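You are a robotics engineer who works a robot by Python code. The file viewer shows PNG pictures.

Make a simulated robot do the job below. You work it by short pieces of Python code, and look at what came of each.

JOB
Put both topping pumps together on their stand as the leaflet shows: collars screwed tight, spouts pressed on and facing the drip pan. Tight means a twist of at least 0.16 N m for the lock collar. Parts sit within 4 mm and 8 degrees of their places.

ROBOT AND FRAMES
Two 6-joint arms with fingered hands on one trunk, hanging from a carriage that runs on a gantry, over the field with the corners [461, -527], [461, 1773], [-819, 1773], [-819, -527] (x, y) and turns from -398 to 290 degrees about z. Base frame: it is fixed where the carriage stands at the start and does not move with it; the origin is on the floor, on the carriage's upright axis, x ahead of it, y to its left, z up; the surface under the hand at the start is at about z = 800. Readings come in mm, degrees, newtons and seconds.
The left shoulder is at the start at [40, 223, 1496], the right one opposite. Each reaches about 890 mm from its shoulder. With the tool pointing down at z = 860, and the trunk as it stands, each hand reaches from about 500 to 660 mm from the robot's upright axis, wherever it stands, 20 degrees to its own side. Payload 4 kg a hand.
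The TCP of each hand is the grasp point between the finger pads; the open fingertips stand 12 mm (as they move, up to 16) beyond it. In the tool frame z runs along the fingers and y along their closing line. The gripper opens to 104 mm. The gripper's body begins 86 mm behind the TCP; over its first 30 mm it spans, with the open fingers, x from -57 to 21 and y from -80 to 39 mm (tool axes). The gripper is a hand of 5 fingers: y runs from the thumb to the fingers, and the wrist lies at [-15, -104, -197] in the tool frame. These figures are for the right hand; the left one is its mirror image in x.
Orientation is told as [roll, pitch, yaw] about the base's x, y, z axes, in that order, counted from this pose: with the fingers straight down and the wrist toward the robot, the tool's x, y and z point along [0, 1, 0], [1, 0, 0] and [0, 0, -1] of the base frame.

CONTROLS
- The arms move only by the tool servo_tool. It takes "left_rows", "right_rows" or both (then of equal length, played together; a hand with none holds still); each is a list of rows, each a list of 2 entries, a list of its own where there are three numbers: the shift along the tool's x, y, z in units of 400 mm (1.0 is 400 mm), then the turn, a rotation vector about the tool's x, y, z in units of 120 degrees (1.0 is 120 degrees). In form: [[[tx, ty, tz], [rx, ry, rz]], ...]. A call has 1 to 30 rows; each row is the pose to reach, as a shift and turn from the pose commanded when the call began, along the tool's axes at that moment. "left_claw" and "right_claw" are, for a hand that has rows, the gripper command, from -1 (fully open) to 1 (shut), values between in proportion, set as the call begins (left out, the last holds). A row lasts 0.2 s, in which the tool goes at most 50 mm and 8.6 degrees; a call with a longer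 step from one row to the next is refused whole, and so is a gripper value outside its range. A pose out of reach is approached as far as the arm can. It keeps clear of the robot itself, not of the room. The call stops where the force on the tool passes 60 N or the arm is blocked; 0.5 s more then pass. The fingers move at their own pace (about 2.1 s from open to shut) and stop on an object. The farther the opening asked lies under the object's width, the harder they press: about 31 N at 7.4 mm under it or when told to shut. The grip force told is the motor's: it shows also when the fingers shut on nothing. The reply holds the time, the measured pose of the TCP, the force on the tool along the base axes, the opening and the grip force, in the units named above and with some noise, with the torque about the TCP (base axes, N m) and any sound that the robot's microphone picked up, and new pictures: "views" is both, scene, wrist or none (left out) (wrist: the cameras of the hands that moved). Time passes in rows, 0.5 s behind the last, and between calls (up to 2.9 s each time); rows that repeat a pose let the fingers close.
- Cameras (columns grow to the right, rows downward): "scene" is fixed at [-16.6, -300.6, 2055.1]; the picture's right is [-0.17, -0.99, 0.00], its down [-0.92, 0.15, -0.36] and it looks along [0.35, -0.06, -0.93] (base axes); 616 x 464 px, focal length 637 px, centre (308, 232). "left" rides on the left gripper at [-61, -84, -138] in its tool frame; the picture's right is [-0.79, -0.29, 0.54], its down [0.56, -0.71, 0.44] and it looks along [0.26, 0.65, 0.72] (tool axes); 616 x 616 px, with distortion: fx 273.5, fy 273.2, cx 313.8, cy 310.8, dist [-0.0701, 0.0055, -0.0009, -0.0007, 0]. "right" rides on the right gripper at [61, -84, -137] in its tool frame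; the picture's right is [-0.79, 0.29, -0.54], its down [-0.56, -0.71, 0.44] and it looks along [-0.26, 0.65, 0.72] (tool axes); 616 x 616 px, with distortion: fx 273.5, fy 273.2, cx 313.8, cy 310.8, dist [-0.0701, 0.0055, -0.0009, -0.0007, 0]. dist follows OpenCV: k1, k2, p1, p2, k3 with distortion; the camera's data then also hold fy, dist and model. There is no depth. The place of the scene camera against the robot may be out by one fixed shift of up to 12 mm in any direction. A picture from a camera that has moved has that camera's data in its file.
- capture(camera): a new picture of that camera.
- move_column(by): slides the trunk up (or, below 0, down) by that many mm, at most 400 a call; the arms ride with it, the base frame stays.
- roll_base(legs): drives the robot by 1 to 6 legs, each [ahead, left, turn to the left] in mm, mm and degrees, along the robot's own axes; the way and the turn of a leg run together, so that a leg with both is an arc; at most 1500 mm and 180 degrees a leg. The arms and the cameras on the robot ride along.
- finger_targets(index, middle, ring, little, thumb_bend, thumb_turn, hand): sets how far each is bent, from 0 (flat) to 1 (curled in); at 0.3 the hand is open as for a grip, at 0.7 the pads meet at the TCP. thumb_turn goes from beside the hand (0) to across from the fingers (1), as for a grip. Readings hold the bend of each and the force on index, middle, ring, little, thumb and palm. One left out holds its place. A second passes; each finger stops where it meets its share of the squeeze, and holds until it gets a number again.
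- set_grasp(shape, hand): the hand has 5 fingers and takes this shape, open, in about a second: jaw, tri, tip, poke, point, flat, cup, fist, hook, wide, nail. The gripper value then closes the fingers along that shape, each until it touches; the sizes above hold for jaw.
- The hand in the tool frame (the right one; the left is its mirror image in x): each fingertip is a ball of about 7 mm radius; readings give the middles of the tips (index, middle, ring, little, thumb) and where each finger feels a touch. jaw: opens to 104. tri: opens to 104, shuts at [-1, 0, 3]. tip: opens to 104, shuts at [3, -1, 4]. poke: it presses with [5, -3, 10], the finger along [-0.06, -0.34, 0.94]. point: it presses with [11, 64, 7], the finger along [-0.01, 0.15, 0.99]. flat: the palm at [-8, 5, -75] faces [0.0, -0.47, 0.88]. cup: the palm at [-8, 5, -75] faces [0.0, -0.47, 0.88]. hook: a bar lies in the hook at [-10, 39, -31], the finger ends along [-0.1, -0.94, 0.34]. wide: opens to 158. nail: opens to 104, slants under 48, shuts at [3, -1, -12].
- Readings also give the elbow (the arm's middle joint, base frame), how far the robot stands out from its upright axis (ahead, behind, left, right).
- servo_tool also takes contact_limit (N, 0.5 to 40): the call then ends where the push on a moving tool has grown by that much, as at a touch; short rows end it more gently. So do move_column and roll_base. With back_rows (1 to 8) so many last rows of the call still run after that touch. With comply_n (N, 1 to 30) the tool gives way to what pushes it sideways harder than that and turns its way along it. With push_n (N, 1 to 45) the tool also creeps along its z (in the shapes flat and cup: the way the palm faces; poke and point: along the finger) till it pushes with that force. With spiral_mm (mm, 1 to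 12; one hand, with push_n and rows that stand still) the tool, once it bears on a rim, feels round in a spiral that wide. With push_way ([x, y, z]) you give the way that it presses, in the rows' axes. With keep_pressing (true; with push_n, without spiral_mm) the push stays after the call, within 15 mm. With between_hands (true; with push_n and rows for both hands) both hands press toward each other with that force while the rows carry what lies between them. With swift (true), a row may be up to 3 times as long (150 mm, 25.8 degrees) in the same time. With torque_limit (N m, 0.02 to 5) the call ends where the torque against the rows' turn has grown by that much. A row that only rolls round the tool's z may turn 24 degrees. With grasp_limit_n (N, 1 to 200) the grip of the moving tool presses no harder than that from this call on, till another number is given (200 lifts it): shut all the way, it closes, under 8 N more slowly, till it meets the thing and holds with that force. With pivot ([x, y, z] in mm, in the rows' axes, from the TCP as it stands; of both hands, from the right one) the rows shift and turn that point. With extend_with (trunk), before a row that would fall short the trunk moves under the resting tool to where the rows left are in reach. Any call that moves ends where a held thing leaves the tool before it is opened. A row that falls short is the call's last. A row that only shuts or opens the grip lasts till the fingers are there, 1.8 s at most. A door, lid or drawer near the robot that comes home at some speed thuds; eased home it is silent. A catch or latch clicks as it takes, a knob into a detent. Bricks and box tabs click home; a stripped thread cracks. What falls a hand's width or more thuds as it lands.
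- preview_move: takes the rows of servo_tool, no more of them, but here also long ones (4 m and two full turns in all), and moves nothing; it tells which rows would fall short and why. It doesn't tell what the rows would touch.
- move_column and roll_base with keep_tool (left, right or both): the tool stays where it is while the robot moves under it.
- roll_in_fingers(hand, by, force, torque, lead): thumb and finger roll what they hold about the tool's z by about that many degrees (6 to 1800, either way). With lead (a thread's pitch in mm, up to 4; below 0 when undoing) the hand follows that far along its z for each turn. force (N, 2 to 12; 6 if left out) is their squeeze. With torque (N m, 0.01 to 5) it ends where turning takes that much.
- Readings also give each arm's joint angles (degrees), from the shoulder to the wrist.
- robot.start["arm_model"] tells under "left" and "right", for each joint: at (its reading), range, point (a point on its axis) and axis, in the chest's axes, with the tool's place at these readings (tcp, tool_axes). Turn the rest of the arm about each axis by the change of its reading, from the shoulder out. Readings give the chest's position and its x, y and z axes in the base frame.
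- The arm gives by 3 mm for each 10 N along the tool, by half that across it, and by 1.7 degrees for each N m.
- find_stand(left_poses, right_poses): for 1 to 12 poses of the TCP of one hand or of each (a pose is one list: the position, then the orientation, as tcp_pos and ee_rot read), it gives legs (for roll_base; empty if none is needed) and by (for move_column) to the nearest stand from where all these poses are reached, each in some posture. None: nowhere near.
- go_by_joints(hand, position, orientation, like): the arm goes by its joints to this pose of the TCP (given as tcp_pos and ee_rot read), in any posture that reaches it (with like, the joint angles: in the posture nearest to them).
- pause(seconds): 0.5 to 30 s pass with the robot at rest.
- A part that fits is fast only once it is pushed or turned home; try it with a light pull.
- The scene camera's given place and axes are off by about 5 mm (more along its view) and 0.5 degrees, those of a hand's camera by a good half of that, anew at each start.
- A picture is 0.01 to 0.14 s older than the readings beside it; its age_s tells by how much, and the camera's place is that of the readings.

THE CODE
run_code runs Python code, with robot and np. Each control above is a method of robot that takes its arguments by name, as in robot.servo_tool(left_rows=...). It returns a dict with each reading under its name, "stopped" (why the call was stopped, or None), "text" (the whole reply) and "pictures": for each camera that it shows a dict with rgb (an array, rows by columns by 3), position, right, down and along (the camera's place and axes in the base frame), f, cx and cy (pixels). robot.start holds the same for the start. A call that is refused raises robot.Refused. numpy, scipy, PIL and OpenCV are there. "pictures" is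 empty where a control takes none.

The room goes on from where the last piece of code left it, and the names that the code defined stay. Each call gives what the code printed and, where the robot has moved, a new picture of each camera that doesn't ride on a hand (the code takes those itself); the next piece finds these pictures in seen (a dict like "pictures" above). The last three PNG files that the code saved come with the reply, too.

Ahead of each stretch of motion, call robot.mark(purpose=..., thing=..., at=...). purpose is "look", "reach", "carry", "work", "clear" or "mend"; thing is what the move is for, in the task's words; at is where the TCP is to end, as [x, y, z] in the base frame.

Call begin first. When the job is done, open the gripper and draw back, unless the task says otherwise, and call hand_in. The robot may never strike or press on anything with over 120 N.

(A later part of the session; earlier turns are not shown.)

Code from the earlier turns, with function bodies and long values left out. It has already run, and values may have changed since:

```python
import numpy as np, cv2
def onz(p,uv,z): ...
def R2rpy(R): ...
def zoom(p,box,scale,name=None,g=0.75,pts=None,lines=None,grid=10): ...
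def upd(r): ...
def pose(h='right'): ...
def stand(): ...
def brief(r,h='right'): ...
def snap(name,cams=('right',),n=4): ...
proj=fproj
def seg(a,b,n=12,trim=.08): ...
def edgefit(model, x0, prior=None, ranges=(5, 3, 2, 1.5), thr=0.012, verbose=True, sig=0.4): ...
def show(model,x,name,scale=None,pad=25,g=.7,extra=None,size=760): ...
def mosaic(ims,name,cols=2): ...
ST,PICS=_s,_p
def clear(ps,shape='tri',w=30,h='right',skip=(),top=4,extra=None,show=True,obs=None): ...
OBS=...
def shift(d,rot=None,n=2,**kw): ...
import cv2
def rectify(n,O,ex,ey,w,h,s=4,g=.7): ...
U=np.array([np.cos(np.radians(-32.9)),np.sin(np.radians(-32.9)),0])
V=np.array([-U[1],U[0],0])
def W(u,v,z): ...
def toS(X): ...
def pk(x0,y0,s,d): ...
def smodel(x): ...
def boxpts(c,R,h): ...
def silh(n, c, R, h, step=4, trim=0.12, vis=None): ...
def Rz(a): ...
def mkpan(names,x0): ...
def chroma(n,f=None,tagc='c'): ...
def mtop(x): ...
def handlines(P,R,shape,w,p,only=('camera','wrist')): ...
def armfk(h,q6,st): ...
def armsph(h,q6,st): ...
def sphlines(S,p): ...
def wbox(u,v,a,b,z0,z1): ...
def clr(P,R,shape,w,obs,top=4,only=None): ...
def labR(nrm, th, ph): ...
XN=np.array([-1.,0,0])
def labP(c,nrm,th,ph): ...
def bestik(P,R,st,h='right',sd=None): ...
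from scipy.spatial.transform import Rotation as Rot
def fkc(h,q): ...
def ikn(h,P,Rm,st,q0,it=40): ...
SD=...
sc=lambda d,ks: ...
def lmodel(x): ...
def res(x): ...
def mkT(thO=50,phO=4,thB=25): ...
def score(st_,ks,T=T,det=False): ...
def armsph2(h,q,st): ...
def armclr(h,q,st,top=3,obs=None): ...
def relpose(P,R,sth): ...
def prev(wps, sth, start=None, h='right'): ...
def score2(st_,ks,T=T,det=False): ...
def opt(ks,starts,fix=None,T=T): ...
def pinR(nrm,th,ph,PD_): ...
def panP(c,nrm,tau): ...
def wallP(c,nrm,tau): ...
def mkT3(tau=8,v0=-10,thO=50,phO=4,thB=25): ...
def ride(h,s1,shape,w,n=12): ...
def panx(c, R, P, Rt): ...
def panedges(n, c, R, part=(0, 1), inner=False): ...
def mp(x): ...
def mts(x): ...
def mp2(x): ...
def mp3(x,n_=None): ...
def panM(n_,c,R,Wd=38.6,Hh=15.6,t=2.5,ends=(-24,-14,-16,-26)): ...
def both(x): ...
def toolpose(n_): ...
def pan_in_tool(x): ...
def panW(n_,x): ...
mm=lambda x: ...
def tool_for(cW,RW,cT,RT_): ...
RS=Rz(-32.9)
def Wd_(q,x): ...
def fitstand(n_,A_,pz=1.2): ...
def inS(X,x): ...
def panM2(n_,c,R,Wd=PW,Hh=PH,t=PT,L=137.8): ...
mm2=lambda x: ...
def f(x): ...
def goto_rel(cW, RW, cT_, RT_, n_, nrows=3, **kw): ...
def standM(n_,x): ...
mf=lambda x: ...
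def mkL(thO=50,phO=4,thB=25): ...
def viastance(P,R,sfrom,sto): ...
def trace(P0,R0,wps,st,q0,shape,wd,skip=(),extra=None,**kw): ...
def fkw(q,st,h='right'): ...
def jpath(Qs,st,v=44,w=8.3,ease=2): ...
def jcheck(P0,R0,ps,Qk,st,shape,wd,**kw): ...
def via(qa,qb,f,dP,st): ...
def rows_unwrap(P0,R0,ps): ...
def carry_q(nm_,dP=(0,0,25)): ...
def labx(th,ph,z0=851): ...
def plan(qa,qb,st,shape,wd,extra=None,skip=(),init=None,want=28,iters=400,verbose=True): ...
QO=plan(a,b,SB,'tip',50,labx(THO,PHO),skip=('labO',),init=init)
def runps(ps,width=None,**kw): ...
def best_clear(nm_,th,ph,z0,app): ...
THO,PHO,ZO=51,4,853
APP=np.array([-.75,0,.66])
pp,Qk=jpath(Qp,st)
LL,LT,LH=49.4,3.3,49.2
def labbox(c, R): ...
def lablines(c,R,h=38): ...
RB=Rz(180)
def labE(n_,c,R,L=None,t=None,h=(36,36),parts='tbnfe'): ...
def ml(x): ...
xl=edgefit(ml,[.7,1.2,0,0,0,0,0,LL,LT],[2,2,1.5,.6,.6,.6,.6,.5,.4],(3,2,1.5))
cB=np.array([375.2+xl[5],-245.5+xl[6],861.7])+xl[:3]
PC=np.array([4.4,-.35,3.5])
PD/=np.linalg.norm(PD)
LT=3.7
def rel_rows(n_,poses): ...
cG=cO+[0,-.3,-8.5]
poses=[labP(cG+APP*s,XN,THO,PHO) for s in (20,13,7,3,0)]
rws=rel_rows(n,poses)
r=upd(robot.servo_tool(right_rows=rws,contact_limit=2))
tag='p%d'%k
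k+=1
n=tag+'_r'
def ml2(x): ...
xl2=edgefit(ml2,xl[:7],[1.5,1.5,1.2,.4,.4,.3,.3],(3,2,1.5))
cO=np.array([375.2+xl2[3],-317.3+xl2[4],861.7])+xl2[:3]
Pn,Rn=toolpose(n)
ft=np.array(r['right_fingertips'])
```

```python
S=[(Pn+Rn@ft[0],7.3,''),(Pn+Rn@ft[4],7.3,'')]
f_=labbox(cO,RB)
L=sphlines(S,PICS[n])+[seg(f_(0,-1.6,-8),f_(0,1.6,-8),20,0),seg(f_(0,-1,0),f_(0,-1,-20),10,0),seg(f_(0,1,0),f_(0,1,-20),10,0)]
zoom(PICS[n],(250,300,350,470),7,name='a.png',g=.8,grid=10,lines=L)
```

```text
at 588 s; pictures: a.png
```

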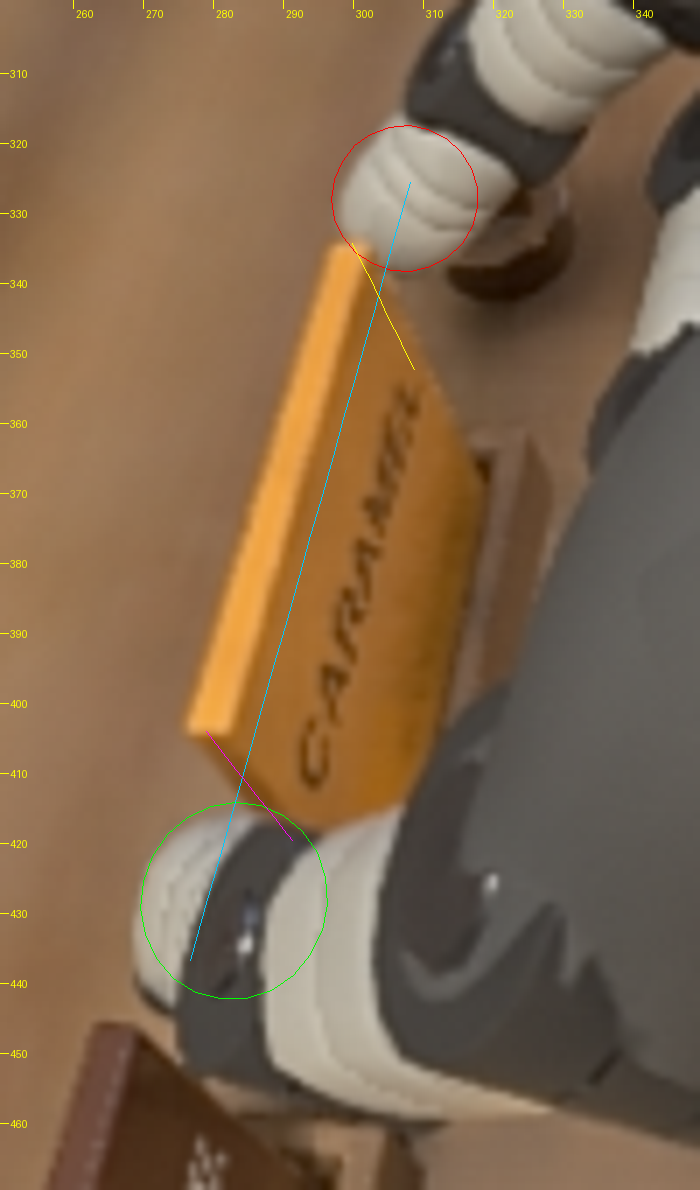

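```python
P0,R0=pose(); t_=list(R0.T@np.array([.6,.5,0])/400)
r=upd(robot.servo_tool(right_rows=[[t_,[0,0,0]]]*4,right_claw=1.0,grasp_limit_n=14)); brief(r)
tag='p%d'%k; snap(tag,('right',)); k+=1; n=tag+'_r'
ft=np.array(r['right_fingertips']); print(ft)
R_lab0=labR(XN,THO,PHO).T@RB
def lab_in_tool(x,R0_=None,pc=None):
    # x: turn about label x,y,z (deg); pinch point in the label frame (across, along, below top)
    R=(R_lab0 if R0_ is None else R0_)@Rot.from_euler('xyz',x[:3],degrees=True).as_matrix()
    return (PC if pc is None else pc)-R@np.array([x[3],x[4],-x[5]]),R
def labW(n_,x):
    P,R=toolpose(n_); c,Rl=lab_in_tool(x); return P+R@c,R@Rl
def mlab(x,h=(9,26)):
    c,R=labW(n,x); f=labbox(c,R); return labE(n,c,R,h=h,parts='tbnfe')+[(n,seg(f(-1,-1,0),f(1,-1,0),3,.25),0)]
xo=edgefit(mlab,[0,0,0,0,0,8.2],[2,4,1.5,.8,1,.8],(3,2,1.5)); show(mlab,xo,'a.png',pad=40,size=1000,g=.7)
```

```text
t=589.6 right pos [368.8, -317.2, 852.2] rot [51.2, 1.1, -95.4] F [0.6, 0.1, 0.2] T [0.05, -0.01, 0.01] w 43.6 g 13.9 ff [13.0, 0.0, 0.0, 0.0, 13.3, 0.0]
   left_mean force : [-0.2, 0.18, 0.14]
   right_mean force : [-0.03, 0.04, 0.89]
   right_touch : [[7.8, 24.4, 3.7], None, None, None, [-0.6, -26.1, 3.1]]
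   right joints allow a turn about the tool's z of : [20.0, -170.0]
[[  7.3  28.6   4.3]
 [ -9.6  -3.6 -58.1]
 [-27.8  -6.3 -63.8]
 [-42.   -9.8 -69.6]
 [ -0.7 -31.1   3.2]]
fit [1.13 0.47 1.49 0.93 0.89 8.  ] sd [0.6  0.76 0.32 0.35 0.4  0.6 ] n 49 med 0.14 inl 0.92
at 590 s; pictures: scene, a.png
```

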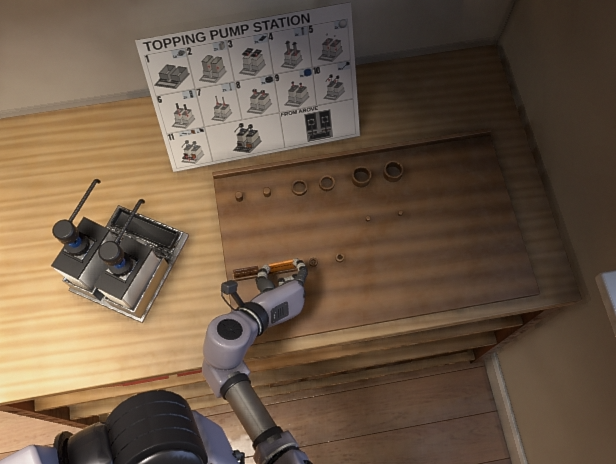

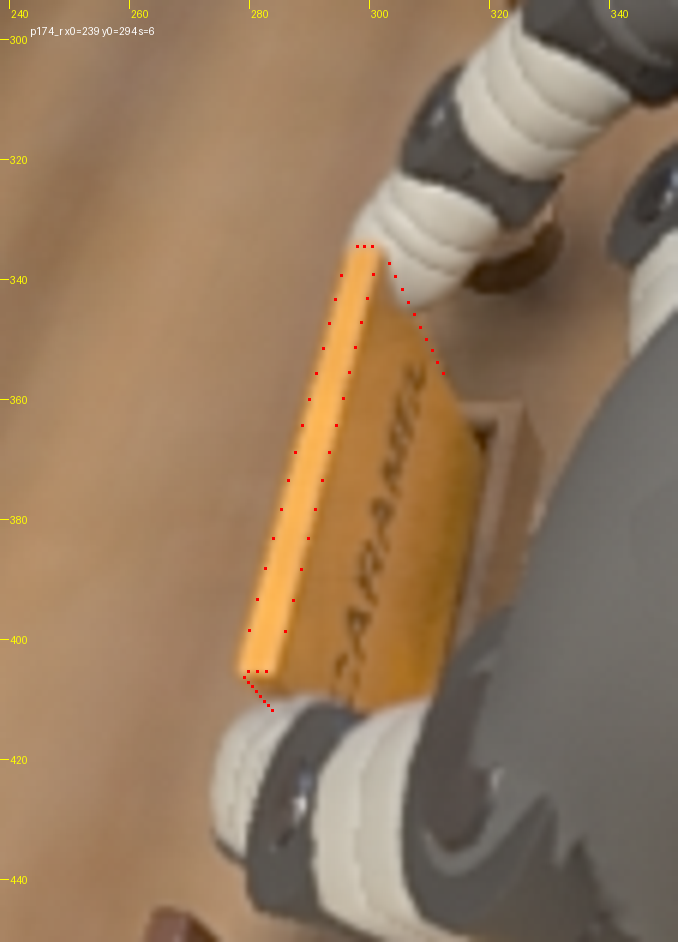

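```python
def labx2(x):
    c,R=lab_in_tool(x); return [(c+R@[0,b,-z_],2.2,'label') for b in np.linspace(-23,23,7) for z_ in np.linspace(2,47,6)]
exL=labx2(xo); cT,RlT=lab_in_tool(xo); st=stand()
P0,R0=pose(); qS=ikn('right',P0,R0,st,np.delete(ST['r']['right_joint angles'],2))[0]
OBS.pop('labO',None)
Ph,Rh=tool_for(W(78.5,46.6,833+LH),RS,cT,RlT); print(Ph,R2rpy(Rh))
qa=ikn('right',P0+[0,0,26],R0,st,qS)[0]; qh=ikn('right',Ph,Rh,st,SD['Oplace'])[0]; qb=ikn('right',Ph+U*14+[0,0,9],Rh,st,qh)[0]; print(qa,qb,qh)
Qp=plan(qa,qb,st,'tip',45,exL,init=[QO[6],QO[12],QO[18]])
q_l=ikn('right',P0+[0,0,13],R0,st,qS)[0]
pc,Qc=jpath(np.r_[[qa],Qp[1:],[qh]],st)
pc=[(P0+[0,0,6],R0),(P0+[0,0,17],R0),(P0+[0,0,28],R0)]+pc[1:]
jcheck(*pc[1],pc[2:],Qc,st,'tip',45,extra=exL,top=8)
for P,R in pc[:6]+pc[6:-4:3]+pc[-4:]: print('  ',P.round(),np.round(R2rpy(R)),toS(P+R@(cT+RlT@[0,0,-LH])).round())
print(len(pc),robot.preview_move(right_rows=rows_unwrap(P0,R0,pc))['text'][:100])
```

```text
[514.8   4.2 873. ] [50.6  2.2 50. ]
[-34.7  21.2 114.4 -43.5 -72.2 158.3] [ 34.7  20.2  57.4  74.5 -91.1 -20.8] [ 31.9  19.4  60.7  74.4 -90.2 -19.8]
cost 44.1 ends [15. 23.] viol 0.2
[[-35.  21. 114. -43. -72. 158.]
 [-15.  27. 118. -12. -74. 106.]
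 [ -3.  31. 113.  23. -69.  65.]
 [ 17.  27.  92.  55. -79.  21.]
 [ 35.  20.  57.  75. -91. -21.]]
rows 20 arm (31, 'tipR', 'forearm')
clear [(8.2, 'slotF', 'label', 59), (8.9, 'holdO', 'label', 0), (9.7, 'pan', 'label', 58), (11.8, 'labB', 'thumbtip', 0), (13.8, 'tipR', 'camera', 59), (13.8, 'wellF', 'thumbtip', 59), (14.6, 'tubeR', 'camera', 59), (15.0, 'jarL', 'indextip', 59)]
   [ 369. -317.  858.] [ 51.   1. -95.] [ 143. -298.  818.]
   [ 369. -317.  869.] [ 51.   1. -95.] [ 143. -298.  829.]
   [ 369. -317.  880.] [ 51.   1. -95.] [ 143. -298.  840.]
   [ 415. -288.  892.] [ 44.   1. -86.] [ 162. -252.  851.]
   [ 439. -269.  899.] [ 40.   1. -78.] [ 169. -225.  858.]
   [ 458. -251.  904.] [ 36.   1. -71.] [ 173. -200.  864.]
   [ 473. -232.  908.] [ 33.   2. -63.] [ 174. -179.  868.]
   [ 502. -179.  908.] [ 29.   7. -40.] [ 169. -122.  869.]
   [ 523. -125.  909.] [ 30.  10. -15.] [158. -66. 870.]
   [535. -74. 902.] [36. 14. 10.] [140. -17. 863.]
   [540. -33. 896.] [44.  9. 35.] [123.  24. 856.]
   [536. -20. 890.] [47.  6. 42.] [111.  36. 850.]
   [528.  -7. 883.] [50.  3. 49.] [ 96.  44. 843.]
   [515.   4. 873.] [51.  2. 50.] [ 78.  47. 833.]
22 every row is in reach
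right fingertips at the last pose, as now bent (base frame): [[528.0, 31.0, 87
at 590 s; pictures: scene
```

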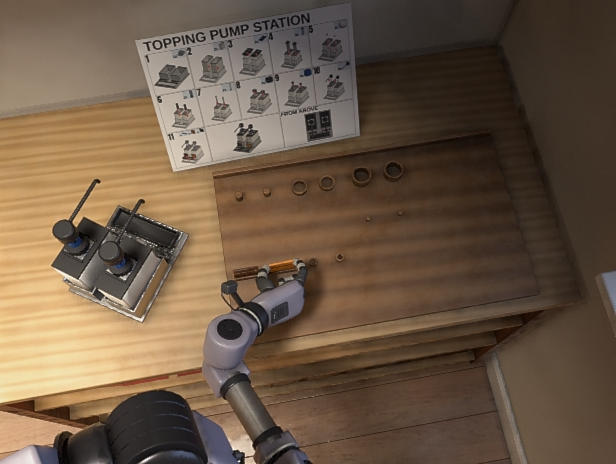

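```python
qa=ikn('right',P0+[0,0,32],R0,st,qS)[0]
Qp=plan(qa,qb,st,'tip',45,exL,init=[Qp[6],Qp[12],Qp[18]],verbose=False)
pc,Qc=jpath(Qp,st,v=42)
pc=[(P0+[0,0,6],R0),(P0+[0,0,19],R0),(P0+[0,0,32],R0)]+pc+[(Ph+U*5+[0,0,4],Rh),(Ph,Rh)]
jcheck(*pc[1],pc[2:],Qc,st,'tip',45,extra=exL,top=8)
print(max(np.linalg.norm(a[0]-b[0]) for a,b in zip(pc,pc[1:])))
robot.mark(purpose='carry',thing='orange label (caramel)',at=[float(v) for v in Ph])
r=runps(pc)
tag='p%d'%k; snap(tag,('right','left','scene')); k+=1; n=tag+'_r'
print(r['right_fingertips'])
def slotL(v_,x):
    C=[(72,v_-28.8),(82.8,v_-28.8),(82.8,v_+28.8),(72,v_+28.8)]; return [seg(Wd_((*C[i],824.8),x),Wd_((*C[(i+1)%4],824.8),x),12,0) for i in range(4)]
z4=np.zeros(4)
show(lambda x:[(n,l,0) for l in lablines(*labW(n,xo),LH)+slotL(46.3,z4)+slotL(-46.3,z4)],0,'a.png',pad=45,size=1400,g=.8)
```

```text
rows 23 arm (41, 'tipR', 'forearm')
clear [(8.2, 'slotF', 'label', 68), (10.8, 'pan', 'label', 66), (11.6, 'holdO', 'label', 0), (13.5, 'labB', 'thumbtip', 0), (13.8, 'tipR', 'camera', 68), (13.8, 'wellF', 'thumbtip', 68), (14.6, 'tubeR', 'camera', 68), (15.0, 'jarL', 'indextip', 68)]
39.969447805603615
t=595.0 right pos [515.9, 4.9, 872.6] rot [50.9, 2.2, 49.8] F [-0.4, -0.1, -0.3] T [0.0, 0.0, 0.01] w 42.7 g 13.9 ff [14.2, 0.1, 0.0, 0.0, 14.2, 0.1]
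   right_touch : [[8.4, 23.2, 4.4], None, None, None, [-0.3, -25.1, 3.4]]
   right joints allow a turn about the tool's z of : [130.0, -20.0]
[[7.3, 28.6, 4.3], [-9.5, -1.9, -58.6], [-27.0, -4.4, -66.1], [-43.2, -7.6, -71.3], [-0.8, -30.3, 3.4]]
at 595 s; pictures: scene, a.png
```

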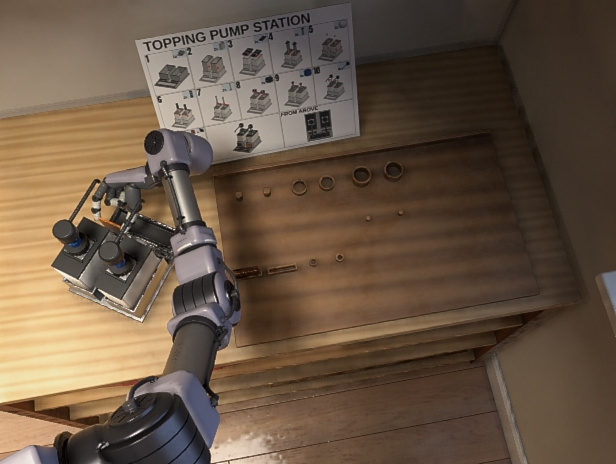

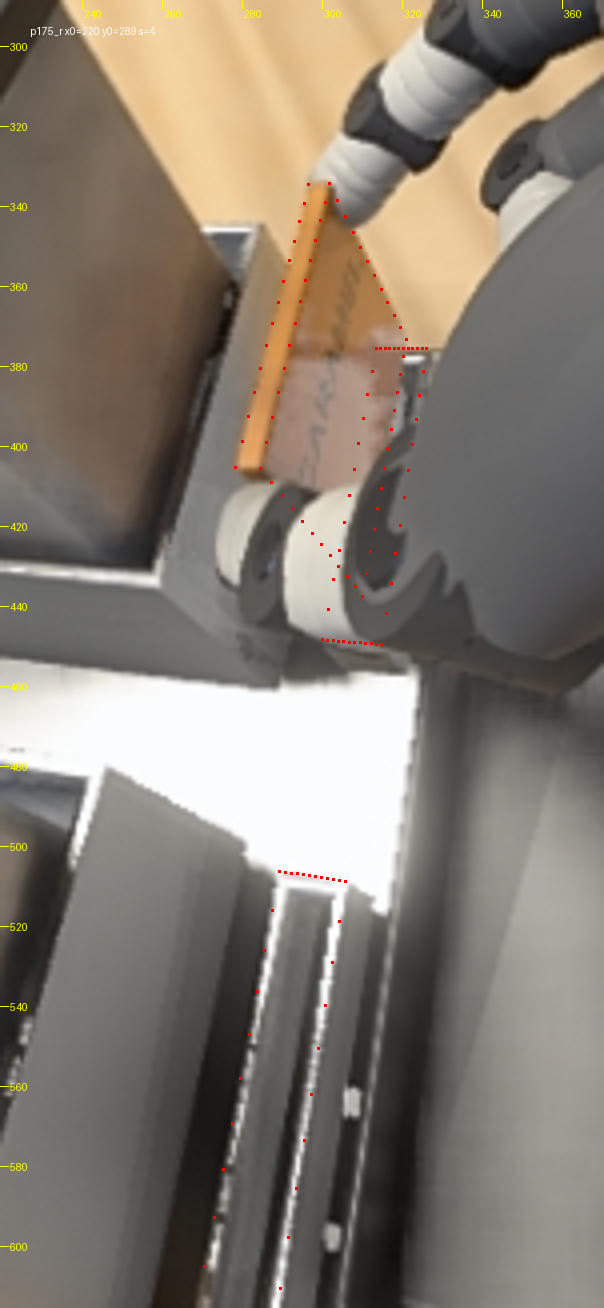

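```python
zoom(PICS[n],(255,325,345,440),10,name='a.png',g=.8,grid=10)
zoom(PICS[n],(230,420,340,616),6,name='b.png',g=1.1,grid=10)
print(toS(PICS[n]['position']))
```

```text
[ 146.2  -35.6 1012.4]
at 595 s; pictures: a.png, b.png
```

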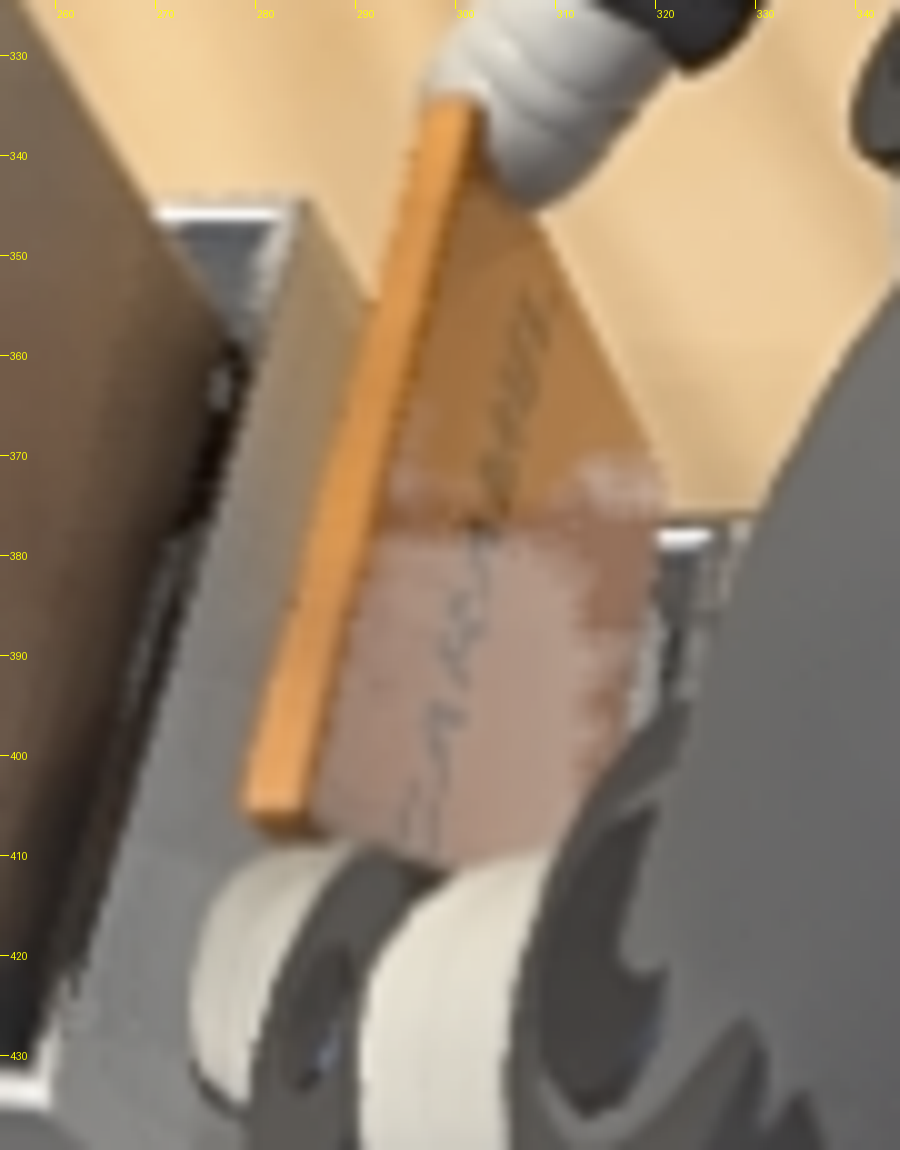

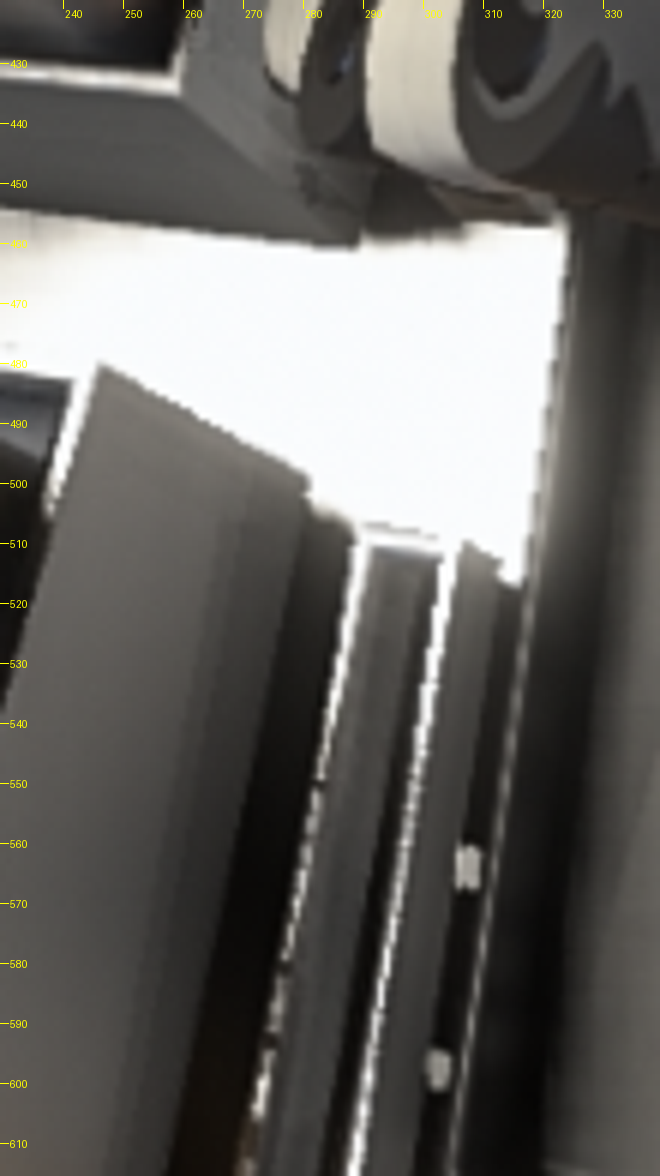

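```python
A_={**pk(255,325,10,{(59.25,80.2,864.2):(308,200),(59.25,12.5,864.2):(52,1108),(82.8,75.1,824.8):(730,520)}),**pk(230,420,6,{(59.25,12.5,812.1):(360,250),(59.25,-12.5,864.2):(99,362),(59.25,-12.5,812.1):(311,478),(82.8,-17.5,824.8):(462,538),(72,-17.5,824.8):(352,522)})}
xs=fitstand(n,A_)
for nm_,uv in (('back rail',(360,550)),('back rail',(258,1110)),('front rail',(450,555)),('front rail',(355,1170)),('end',(410,543))):
    print(nm_,inS(onz(PICS[n],(230+uv[0]/6-.5,420+uv[1]/6-.5),824.8+xs[2]),xs))
print('far end light',[inS(onz(PICS[n],(255+u_/10-.5,325+538/10-.5),824.8+xs[2]),xs) for u_ in (655,712)])
def mlab2(x):
    c,R=labW(n,x[:6]); f=labbox(c,R); H_=x[6]
    return labE(n,c,R,parts='tbe')+[(n,seg(f(-1,-1,0),f(1,-1,0),3,.25),0),(n,seg(f(1,1,-15),f(1,1,-H_+2),14,.02),0),(n,seg(f(1,.85,-H_),f(1,.1,-H_),10,.02),0)]
xo2=edgefit(mlab2,np.r_[xo,LH],[1,4,1,.5,.7,.6,1.],(2.5,1.5)); show(mlab2,xo2,'a.png',pad=15,size=900,g=.7)
def labrep(x,H_=None):
    c,R=labW(n,x[:6]); H_=H_ or LH
    print('top',inS(c,xs),'foot near',inS(c+R@[0,-LL/2,-H_],xs),'foot far',inS(c+R@[0,LL/2,-H_],xs),'rot',Rot.from_matrix(Rz(-32.9+xs[3]).T@R).as_euler('xyz',degrees=True))
labrep(xo2,xo2[6])
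```

```text
stand [ 0.  -0.2 -2.  -0.3] {(59.25, 80.2, 864.2): [-0.0, -0.4], (59.25, 12.5, 864.2): [-0.5, -0.5], (82.8, 75.1, 824.8): [-0.3, 0.4], (59.25, 12.5, 812.1): [-0.4, -0.7], (59.25, -12.5, 864.2): [0.3, 0.5], (59.25, -12.5, 812.1): [-0.2, -0.4], (82.8, -17.5, 824.8): [0.2, 0.4], (72, -17.5, 824.8): [2.2, 0.3]}
back rail [ 72.  -19.9 824.8]
back rail [ 72.5 -64.4 824.8]
front rail [ 81.7 -19.  824.8]
front rail [ 82.3 -66.5 824.8]
end [ 77.2 -18.5 824.8]
far end light [array([ 76.8,  73.8, 824.8]), array([ 81.7,  73.9, 824.8])]
fit [ 1.49  0.19  0.99  0.91  0.87  8.21 49.69] sd [0.37 0.36 0.27 0.23 0.27 0.43 0.77] n 54 med 0.26 inl 0.93
top [ 79.2  47.4 884.5] foot near [ 79.   23.1 834.6] foot far [ 79.4  72.5 835. ] rot [ 0.4 -0.  -0.5]
at 595 s; pictures: a.png
```

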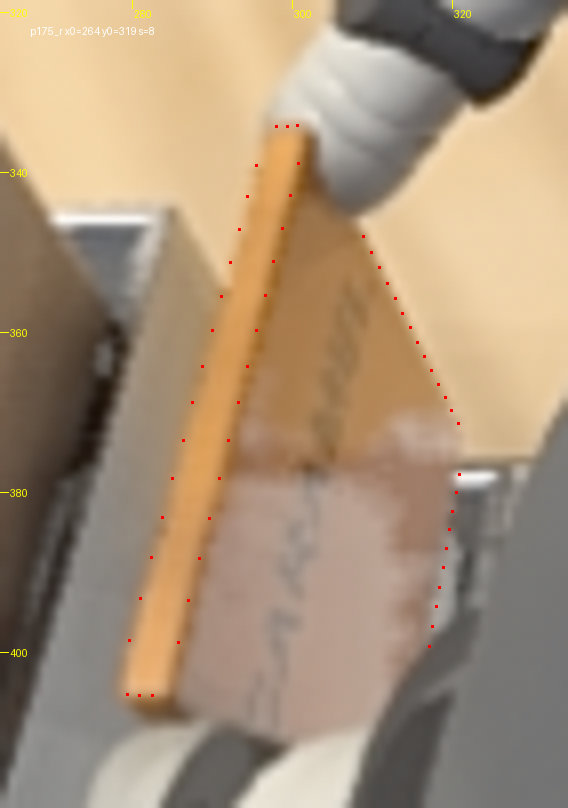

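```python
r=shift(-U*2.0-V*1.4+[0,0,-6.5],n=2)
tag='p%d'%k; snap(tag,('right',)); k+=1; nprev=n; n=tag+'_r'
def track(n0,n1,A0,rad=7,srch=14):
    out={}
    g0=cv2.resize(PICS[n0]['f32'].mean(2),None,fx=4,fy=4,interpolation=cv2.INTER_CUBIC); g1=cv2.resize(PICS[n1]['f32'].mean(2),None,fx=4,fy=4,interpolation=cv2.INTER_CUBIC)
    for q,b in A0.items():
        X=Wd_(q,xs); pr=np.array(b)+proj(PICS[n1],X)-proj(PICS[n0],X)
        c0=np.round((np.array(b)+.5)*4).astype(int); c1=np.round((pr+.5)*4).astype(int); R_=rad*4; S_=R_+srch
        t=g0[c0[1]-R_:c0[1]+R_,c0[0]-R_:c0[0]+R_]; im=g1[c1[1]-S_:c1[1]+S_,c1[0]-S_:c1[0]+S_]
        if im.shape!=(2*S_,2*S_) or t.shape!=(2*R_,2*R_): continue
        m=cv2.matchTemplate(im,t,cv2.TM_CCOEFF_NORMED); _,mx,_,loc=cv2.minMaxLoc(m)
        if mx>.85: out[q]=tuple(np.array(b)+(c1+np.array(loc)-srch-c0)/4)
    return out
A2=track(nprev,n,A_); xs=fitstand(n,A2)
xo3=edgefit(mlab2,xo2,[.7,2,.7,.3,.4,.4,.3],(2,1.5)); labrep(xo3,xo3[6])
L=slotL(46.3,xs)+[seg(Wd_((u_,20,824.8),xs),Wd_((u_,73,824.8),xs),10,0) for u_ in (73.7,80.5)]
im1=zoom(PICS[n],(280,325,345,420),9,g=.8,grid=0); im2=zoom(PICS[n],(280,325,345,420),9,g=.8,grid=0,lines=L+lablines(*labW(n,xo3[:6]),xo3[6])); mosaic([im1,im2],'a.png',2)
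```

```text
t=595.8 right pos [513.4, 3.9, 867.5] rot [50.9, 2.2, 49.7] F [-0.1, -0.4, -0.2] T [0.04, 0.0, 0.01] w 43.4 g 13.8 ff [14.0, 0.0, 0.1, 0.0, 14.1, 0.0]
   right_touch : [[7.7, 24.1, 3.7], None, None, None, [1.2, -25.7, 2.2]]
   right joints allow a turn about the tool's z of : [130.0, -20.0]
stand [ 0.8  0.5 -1.7 -0.3] {(59.25, 80.2, 864.2): [0.3, -0.7], (59.25, 12.5, 864.2): [-0.3, -0.5], (82.8, 75.1, 824.8): [-1.3, 0.3], (59.25, 12.5, 812.1): [-0.6, -0.8], (59.25, -12.5, 864.2): [0.5, 0.5], (59.25, -12.5, 812.1): [-0.3, -0.1], (82.8, -17.5, 824.8): [0.0, 0.2], (72, -17.5, 824.8): [2.3, 0.3]}
fit [ 1.11  1.68  0.45  1.24  0.7   8.61 49.65] sd [0.26 0.22 0.24 0.14 0.19 0.29 0.29] n 56 med 0.17 inl 0.88
top [ 76.2  45.  877.2] foot near [ 74.5  20.4 827.6] foot far [ 75.5  69.8 827.6] rot [ 0.1  1.5 -1.1]
at 596 s; pictures: scene, a.png
```

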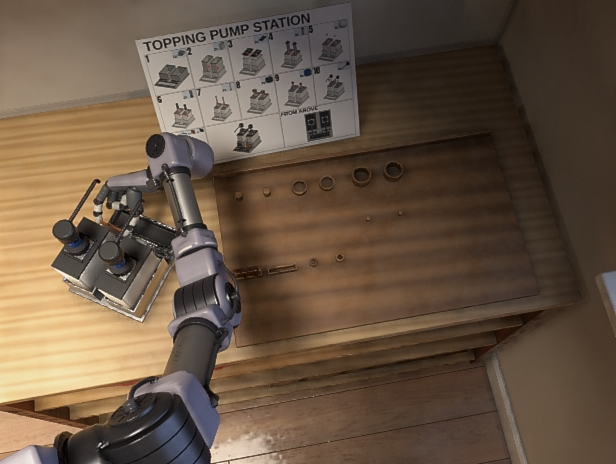

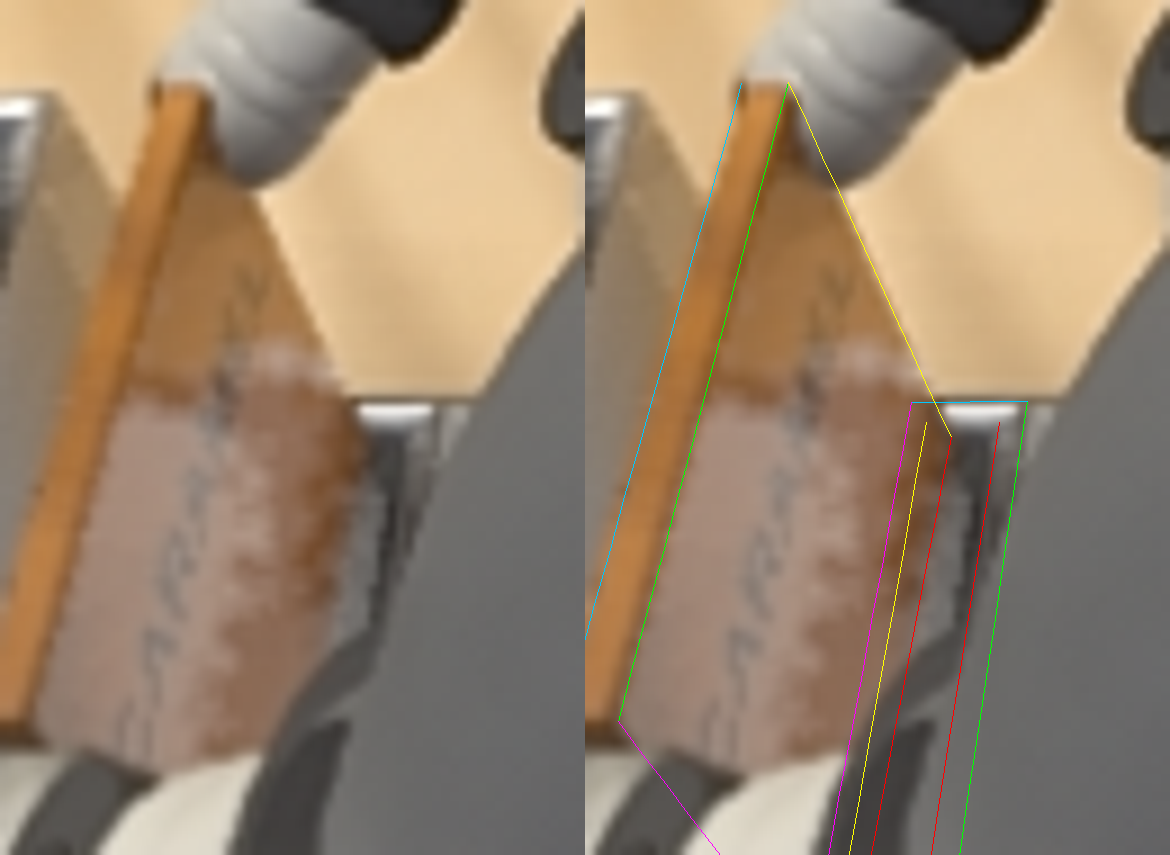

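```python
P0,R0=pose(); d=U*1.7+V*.9
rv=list(R0.T@np.array([0,0,.7])/120)
pts=[d+[0,0,-z_] for z_ in (0,1.5,4,7,10,13,15,17)]
rws=[[list(R0.T@np.array(p)/400),rv] for p in pts]
print(robot.preview_move(right_rows=rws)['text'][:30])
robot.mark(purpose='carry',thing='orange label (caramel)',at=[float(v) for v in P0+d+[0,0,-15]])
r=upd(robot.servo_tool(right_rows=rws,contact_limit=2)); brief(r)
tag='p%d'%k; snap(tag,('right',)); k+=1; n=tag+'_r'
A3=track(nprev,n,A_); xs=fitstand(n,A3)
xo4=edgefit(lambda x:mlab2(x)[:-1],xo3,[.7,3,.7,.3,.4,.4,.1],(2.5,1.5)); labrep(xo4,xo4[6])
L=slotL(46.3,xs)+[seg(Wd_((u_,20,824.8),xs),Wd_((u_,73,824.8),xs),10,0) for u_ in (73.7,80.5)]
im1=zoom(PICS[n],(270,325,345,420),9,g=.8,grid=0); im2=zoom(PICS[n],(270,325,345,420),9,g=.8,grid=0,lines=L+lablines(*labW(n,xo4[:6]),xo4[6])); mosaic([im1,im2],'a.png',2)
```

```text
every row is in reach
right fi
t=598.2 right pos [517.2, 3.0, 851.6] rot [51.0, 2.3, 50.8] F [-0.3, -0.7, 1.3] T [0.0, 0.02, 0.01] w 43.4 g 14.4 ff [13.8, 0.1, 0.1, 0.0, 14.1, 0.0]
   STOPPED: stopped in row 8 (right hand): the force on the tool changed by as much as was asked; the commanded pose now lies on the row's line, as far along as the tool got
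   right_touch : [[8.1, 23.5, 3.6], None, None, None, [1.7, -25.8, 2.6]]
   right joints allow a turn about the tool's z of : [120.0, -10.0]
   stopped in row 8 (right hand) : the force on the tool changed by as much as was asked; the commanded pose now lies on the row's line, as far along as the tool got
stand [-0.3  0.4 -0.7 -0.2] {(59.25, 80.2, 864.2): [-0.0, -0.2], (59.25, 12.5, 812.1): [-1.7, -1.3], (59.25, -12.5, 864.2): [0.4, 0.4], (59.25, -12.5, 812.1): [-0.6, -0.2], (82.8, -17.5, 824.8): [-0.1, 0.1], (72, -17.5, 824.8): [1.8, 0.3]}
fit [ 1.4   2.36  0.61  1.11  0.74  8.57 49.65] sd [0.36 0.42 0.28 0.15 0.2  0.29 0.1 ] n 48 med 0.17 inl 0.90
top [ 80.   46.5 862.4] foot near [ 78.1  22.1 812.6] foot far [ 78.1  71.5 812.9] rot [ 0.3  2.2 -0. ]
at 598 s; pictures: scene, a.png
```

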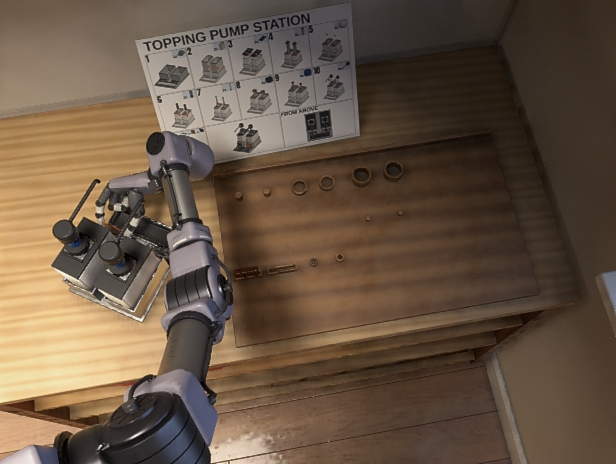

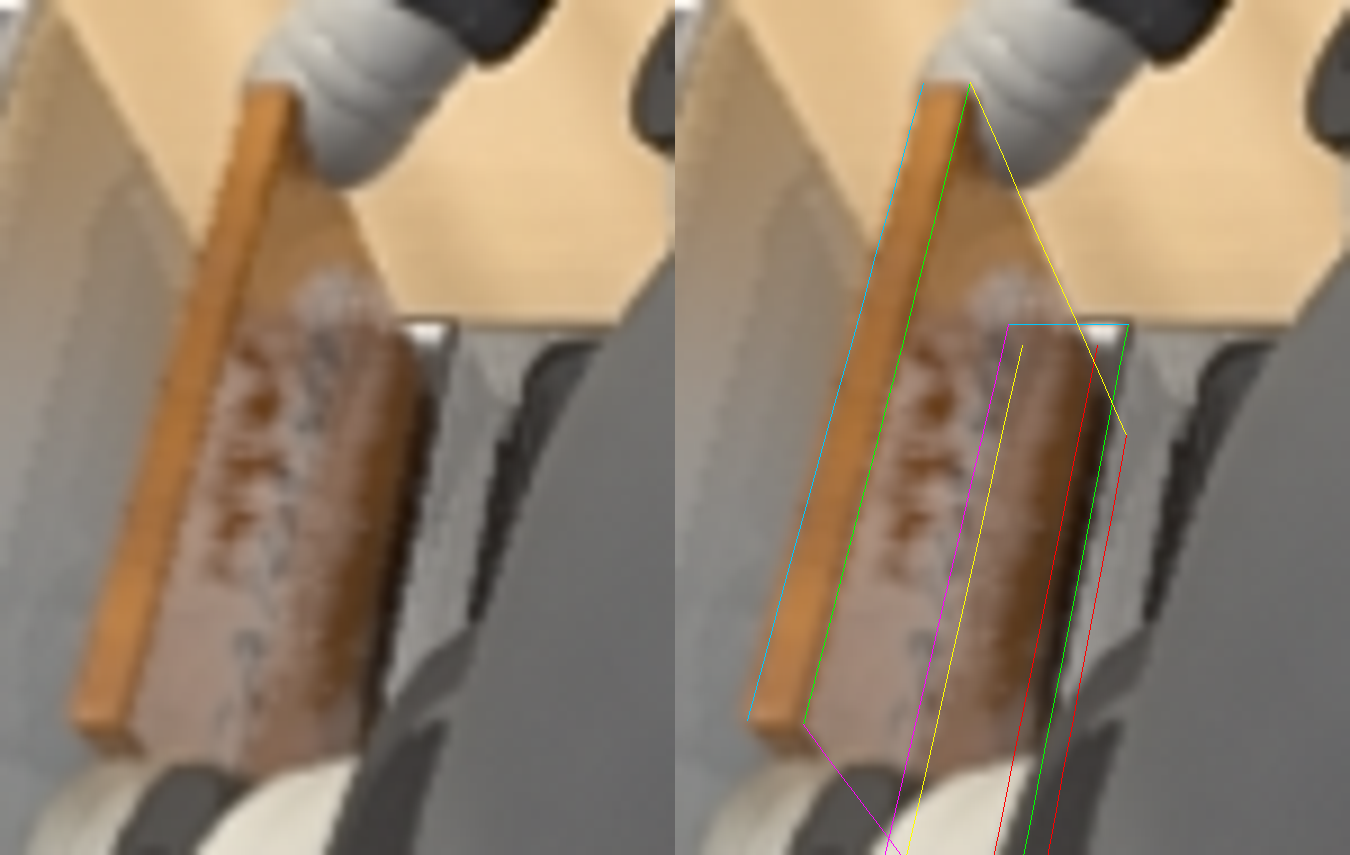

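```python
P0,R0=pose(); AP2=U*.8+np.array([0,0,.6])
ps=[(P0,R0)]*2+[(P0+AP2*s,R0) for s in (5,16,28,36)]
clear(ps,'tip',58,top=5)
robot.mark(purpose='clear',thing='orange label (caramel)',at=[float(v) for v in ps[-1][0]])
r=runps(ps,width=58)
tag='p%d'%k; snap(tag,('right','scene')); k+=1; n=tag+'_r'
A3=track(nprev,n,A_,srch=20); xs=fitstand(n,A3)
def mfree(x,v_=46.3,n_=None,h=(30,30)):
    n_=n_ or n; R=Rz(-32.9+xs[3])@Rot.from_euler('xyz',[0,x[2],x[3]],degrees=True).as_matrix(); c=Wd_((x[0],v_+x[1],812.1),xs)+R@[0,0,LH+.3+x[4]]; f=labbox(c,R)
    return labE(n_,c,R,h=h,parts='tbef')+[(n_,seg(f(-1,-1,0),f(1,-1,0),3,.25),0),(n_,seg(f(-1,-1,-1),f(-1,-1,-h[0]),8,.05),0)]
xf=edgefit(lambda x:mfree(x,h=(12,30)),[78,0,0,0,0],[1.2,1.5,2,1.5,.3],(3,2,1.5)); show(lambda x:mfree(x,h=(12,30))+[(n,l,0) for l in slotL(46.3,xs)],xf,'a.png',pad=50,size=1000,g=.8)
```

```text
clear [(13.8, 'pan', 'ring', 0), (14.6, 'wellF', 'thumbtip', 0), (18.0, 'jarL', 'thumbtip', 0), (19.5, 'slotF', 'thumbtip', 0), (21.7, 'tipR', 'camera', 0)]
t=600.7 right pos [539.4, -11.2, 873.9] rot [51.0, 2.3, 50.8] F [-0.1, 0.0, -1.0] T [-0.03, 0.0, -0.01] w 59.2 g 0.0 ff [0.0, 0.0, 0.0, 0.0, 0.0, 0.0]
   right joints allow a turn about the tool's z of : [110.0, 0.0]
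stand [-0.5  0.3 -1.4 -0.1] {(59.25, 80.2, 864.2): [-0.1, -0.2], (59.25, 12.5, 812.1): [-0.7, -1.5], (59.25, -12.5, 864.2): [0.2, -0.1], (59.25, -12.5, 812.1): [-0.6, -0.1], (82.8, -17.5, 824.8): [0.2, 0.2], (72, -17.5, 824.8): [0.7, 3.7]}
fit [78.59 -0.34 -0.49  0.31  0.14] sd [0.47 0.15 0.57 0.26 0.27] n 52 med 0.23 inl 0.94
at 601 s; pictures: scene, a.png
```

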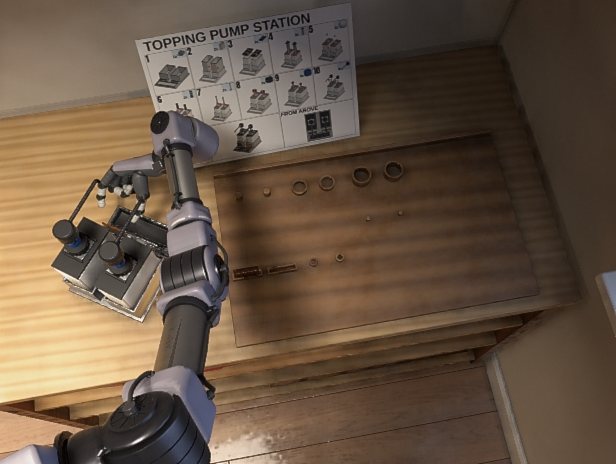

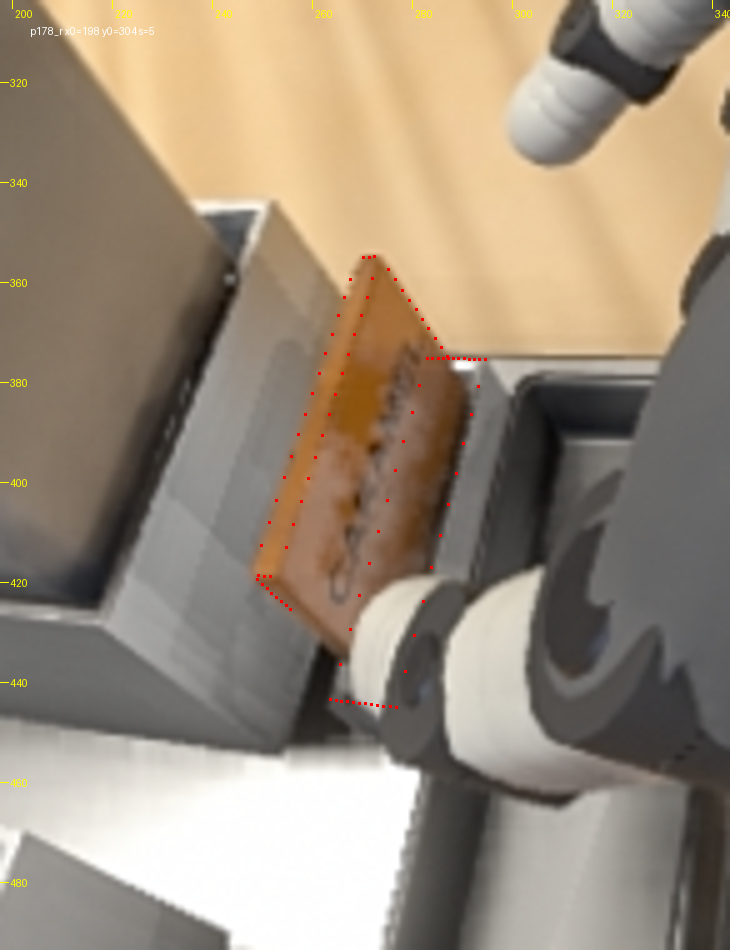

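```python
OBS['labOset']=wbox(78.6,46,4,50,812,862)
st=stand(); cB0=np.array([375.6,-244.6,861.7])
for th in (35,40,45,50):
    Tb={'Bpick':labP(cB0-[0,0,8.5],XN,th,3),'Bplace':labP(W(77.4,-46.3,853),U,th,3)}
    print(th,score2(st,list(Tb),Tb,det=True),clr(*Tb['Bplace'],'tip',58,{a:OBS[a] for a in OBS if a not in('slotN',)},3))
THO,PHO=45,3
APP=np.array([-.7,0,.71])
HB=labP(cB0-[0,0,8.5]+APP*26,XN,THO,PHO)
P0,R0=pose(); qS=ikn('right',P0,R0,st,np.delete(ST['r']['right_joint angles'],2))[0]; qE=ikn('right',*HB,st,SD['Bpick'])[0]
Qp2=plan(qS,qE,st,'tip',60,init=[Qp[18],Qp[12],Qp[6]],want=28)
pp,Qk=jpath(Qp2,st); jcheck(P0,R0,pp,Qk,st,'tip',60,top=6)
for P,R in pp[::2]: print('  ',P.round(),np.round(R2rpy(R)))
print(robot.preview_move(right_rows=rows_unwrap(P0,R0,pp))['text'][:300])
```

```text
35 {'Bpick': (14.18, [-21.0, 4.0, 113.0, -44.0, -83.0, 131.0], (60, 'jarR', 'wristbody')), 'Bplace': (30.26, [12.0, 30.0, 88.0, 76.0, -82.0, -20.0], (61, 'tipR', 'wristbody'))} [(10.4, 'wellN', 'thumbtip'), (15.3, 'jarR', 'indextip'), (15.4, 'labOset', 'index')]
40 {'Bpick': (13.79, [-23.0, 4.0, 112.0, -47.0, -78.0, 137.0], (74, 'jarR', 'wristbody')), 'Bplace': (30.26, [14.0, 30.0, 83.0, 79.0, -85.0, -20.0], (66, 'tipR', 'wristbody'))} [(10.4, 'wellN', 'thumbtip'), (15.4, 'jarR', 'indextip'), (15.5, 'labOset', 'index')]
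45 {'Bpick': (13.61, [-26.0, 4.0, 111.0, -51.0, -73.0, 143.0], (78, 'table', 'wristbody')), 'Bplace': (27.59, [17.0, 29.0, 77.0, 82.0, -87.0, -21.0], (74, 'tipR', 'wristbody'))} [(10.4, 'wellN', 'thumbtip'), (15.4, 'jarR', 'indextip'), (15.5, 'labOset', 'index')]
50 {'Bpick': (13.68, [-27.0, 4.0, 109.0, -55.0, -68.0, 151.0], (63, 'table', 'wristbody')), 'Bplace': (24.76, [20.0, 29.0, 71.0, 85.0, -90.0, -22.0], (83, 'tipR', 'wristbody'))} [(10.4, 'wellN', 'thumbtip'), (14.3, 'pan', 'ring'), (15.3, 'jarR', 'indextip')]
cost 46.6 ends [29. 18.] viol 0.2
[[ 41.  20.  44.  73. -91. -28.]
 [ 15.  27.  88.  59. -73.  24.]
 [ -9.  34. 113.  28. -58.  74.]
 [-21.  23. 122. -16. -66. 112.]
 [-29.   2. 116. -51. -74. 141.]]
rows 20 arm (49, 'tipR', 'forearm')
clear [(12.5, 'labB', 'thumbtip', 57), (25.3, 'labOset', 'thumbtip', 0), (30.4, 'tipR', 'camera', 17), (30.9, 'tubeR', 'camera', 17), (38.0, 'pan', 'thumbtip', 0), (40.7, 'holdB', 'thumbtip', 59)]
   [544. -17. 874.] [50.  4. 47.]
   [551. -40. 875.] [47. 10. 33.]
   [543. -60. 879.] [44. 14. 17.]
   [530. -85. 882.] [42. 16.  1.]
   [ 516. -116.  893.] [ 40.  14. -15.]
   [ 498. -147.  900.] [ 39.  12. -31.]
   [ 478. -175.  906.] [ 38.   8. -46.]
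   [ 454. -205.  909.] [ 40.   5. -61.]
   [ 419. -231.  900.] [ 43.   3. -77.]
   [ 368. -244.  879.] [ 45.   2. -92.]
every row is in reach
right fingertips at the last pose, as now bent (base frame): [[356.0, -280.0, 872.0], [310.0, -238.0, 896.0], [294.0, -231.0, 891.0], [280.0, -227.0, 883.0], [357.0, -208.0, 868.0]]
at 601 s; pictures: scene
```

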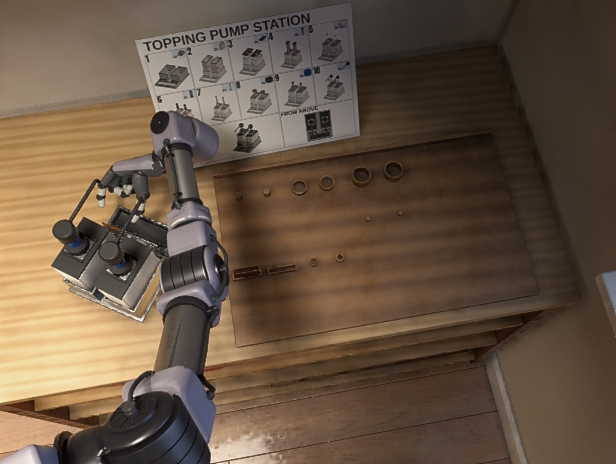

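```python
t=robot.preview_move(right_rows=rows_unwrap(P0,R0,pp+[labP(cB0-[0,0,8.5],XN,THO,PHO),labP(cB0+[0,0,24],XN,THO,PHO)]))['text']; print(t[:60])
assert 'every row is in reach' in t
robot.mark(purpose='reach',thing='brown label (chocolate)',at=[float(v) for v in HB[0]])
r=runps(pp,width=60)
tag='p%d'%k; snap(tag,('right','scene')); k+=1; n=tag+'_r'
def mlB(x,h=(11,28),parts='tbnfe'):
    d=np.array(x[:3]); c=cB0+d+[x[3],x[4],0]; R=Rz(180+x[5]); f=labbox(c,R)
    g=lambda a,b,m=10:(n,seg(np.array(a)+d,np.array(b)+d,m,.08),0)
    return labE(n,c,R,h=h,parts=parts)+[(n,seg(f(-1,-1,0),f(1,-1,0),3,.25),0),g((368.35,-274,812.5),(368.35,-255,812.5),8),g((368.35,-346.9,812.5),(368.35,-288,812.5),14),g((382,-346.9,823.3),(382,-288,823.3),14)]
xl=edgefit(mlB,[.5,1,0,0,0,0],[2,2,1.2,.6,.8,.6],(4,3,2,1.5)); show(mlB,xl,'a.png',pad=25,size=1100,g=.6)
cB=cB0+xl[:3]+[xl[3],xl[4],0]; print(cB)
```

```text
every row is in reach
right fingertips at the last pose, as 
t=605.1 right pos [353.1, -243.9, 867.1] rot [45.3, 1.4, -96.3] F [-0.5, 0.5, -0.5] T [0.01, -0.01, 0.01] w 60.5 g 0.2 ff [0.1, 0.0, 0.1, 0.1, 0.1, 0.1]
   right joints allow a turn about the tool's z of : [40.0, -160.0]
fit [ 2.26 -0.49 -1.96  0.14 -0.24 -0.07] sd [0.2  0.78 0.51 0.11 0.74 0.19] n 83 med 0.12 inl 0.94
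[ 378.  -245.3  859.7]
at 605 s; pictures: scene, a.png
```

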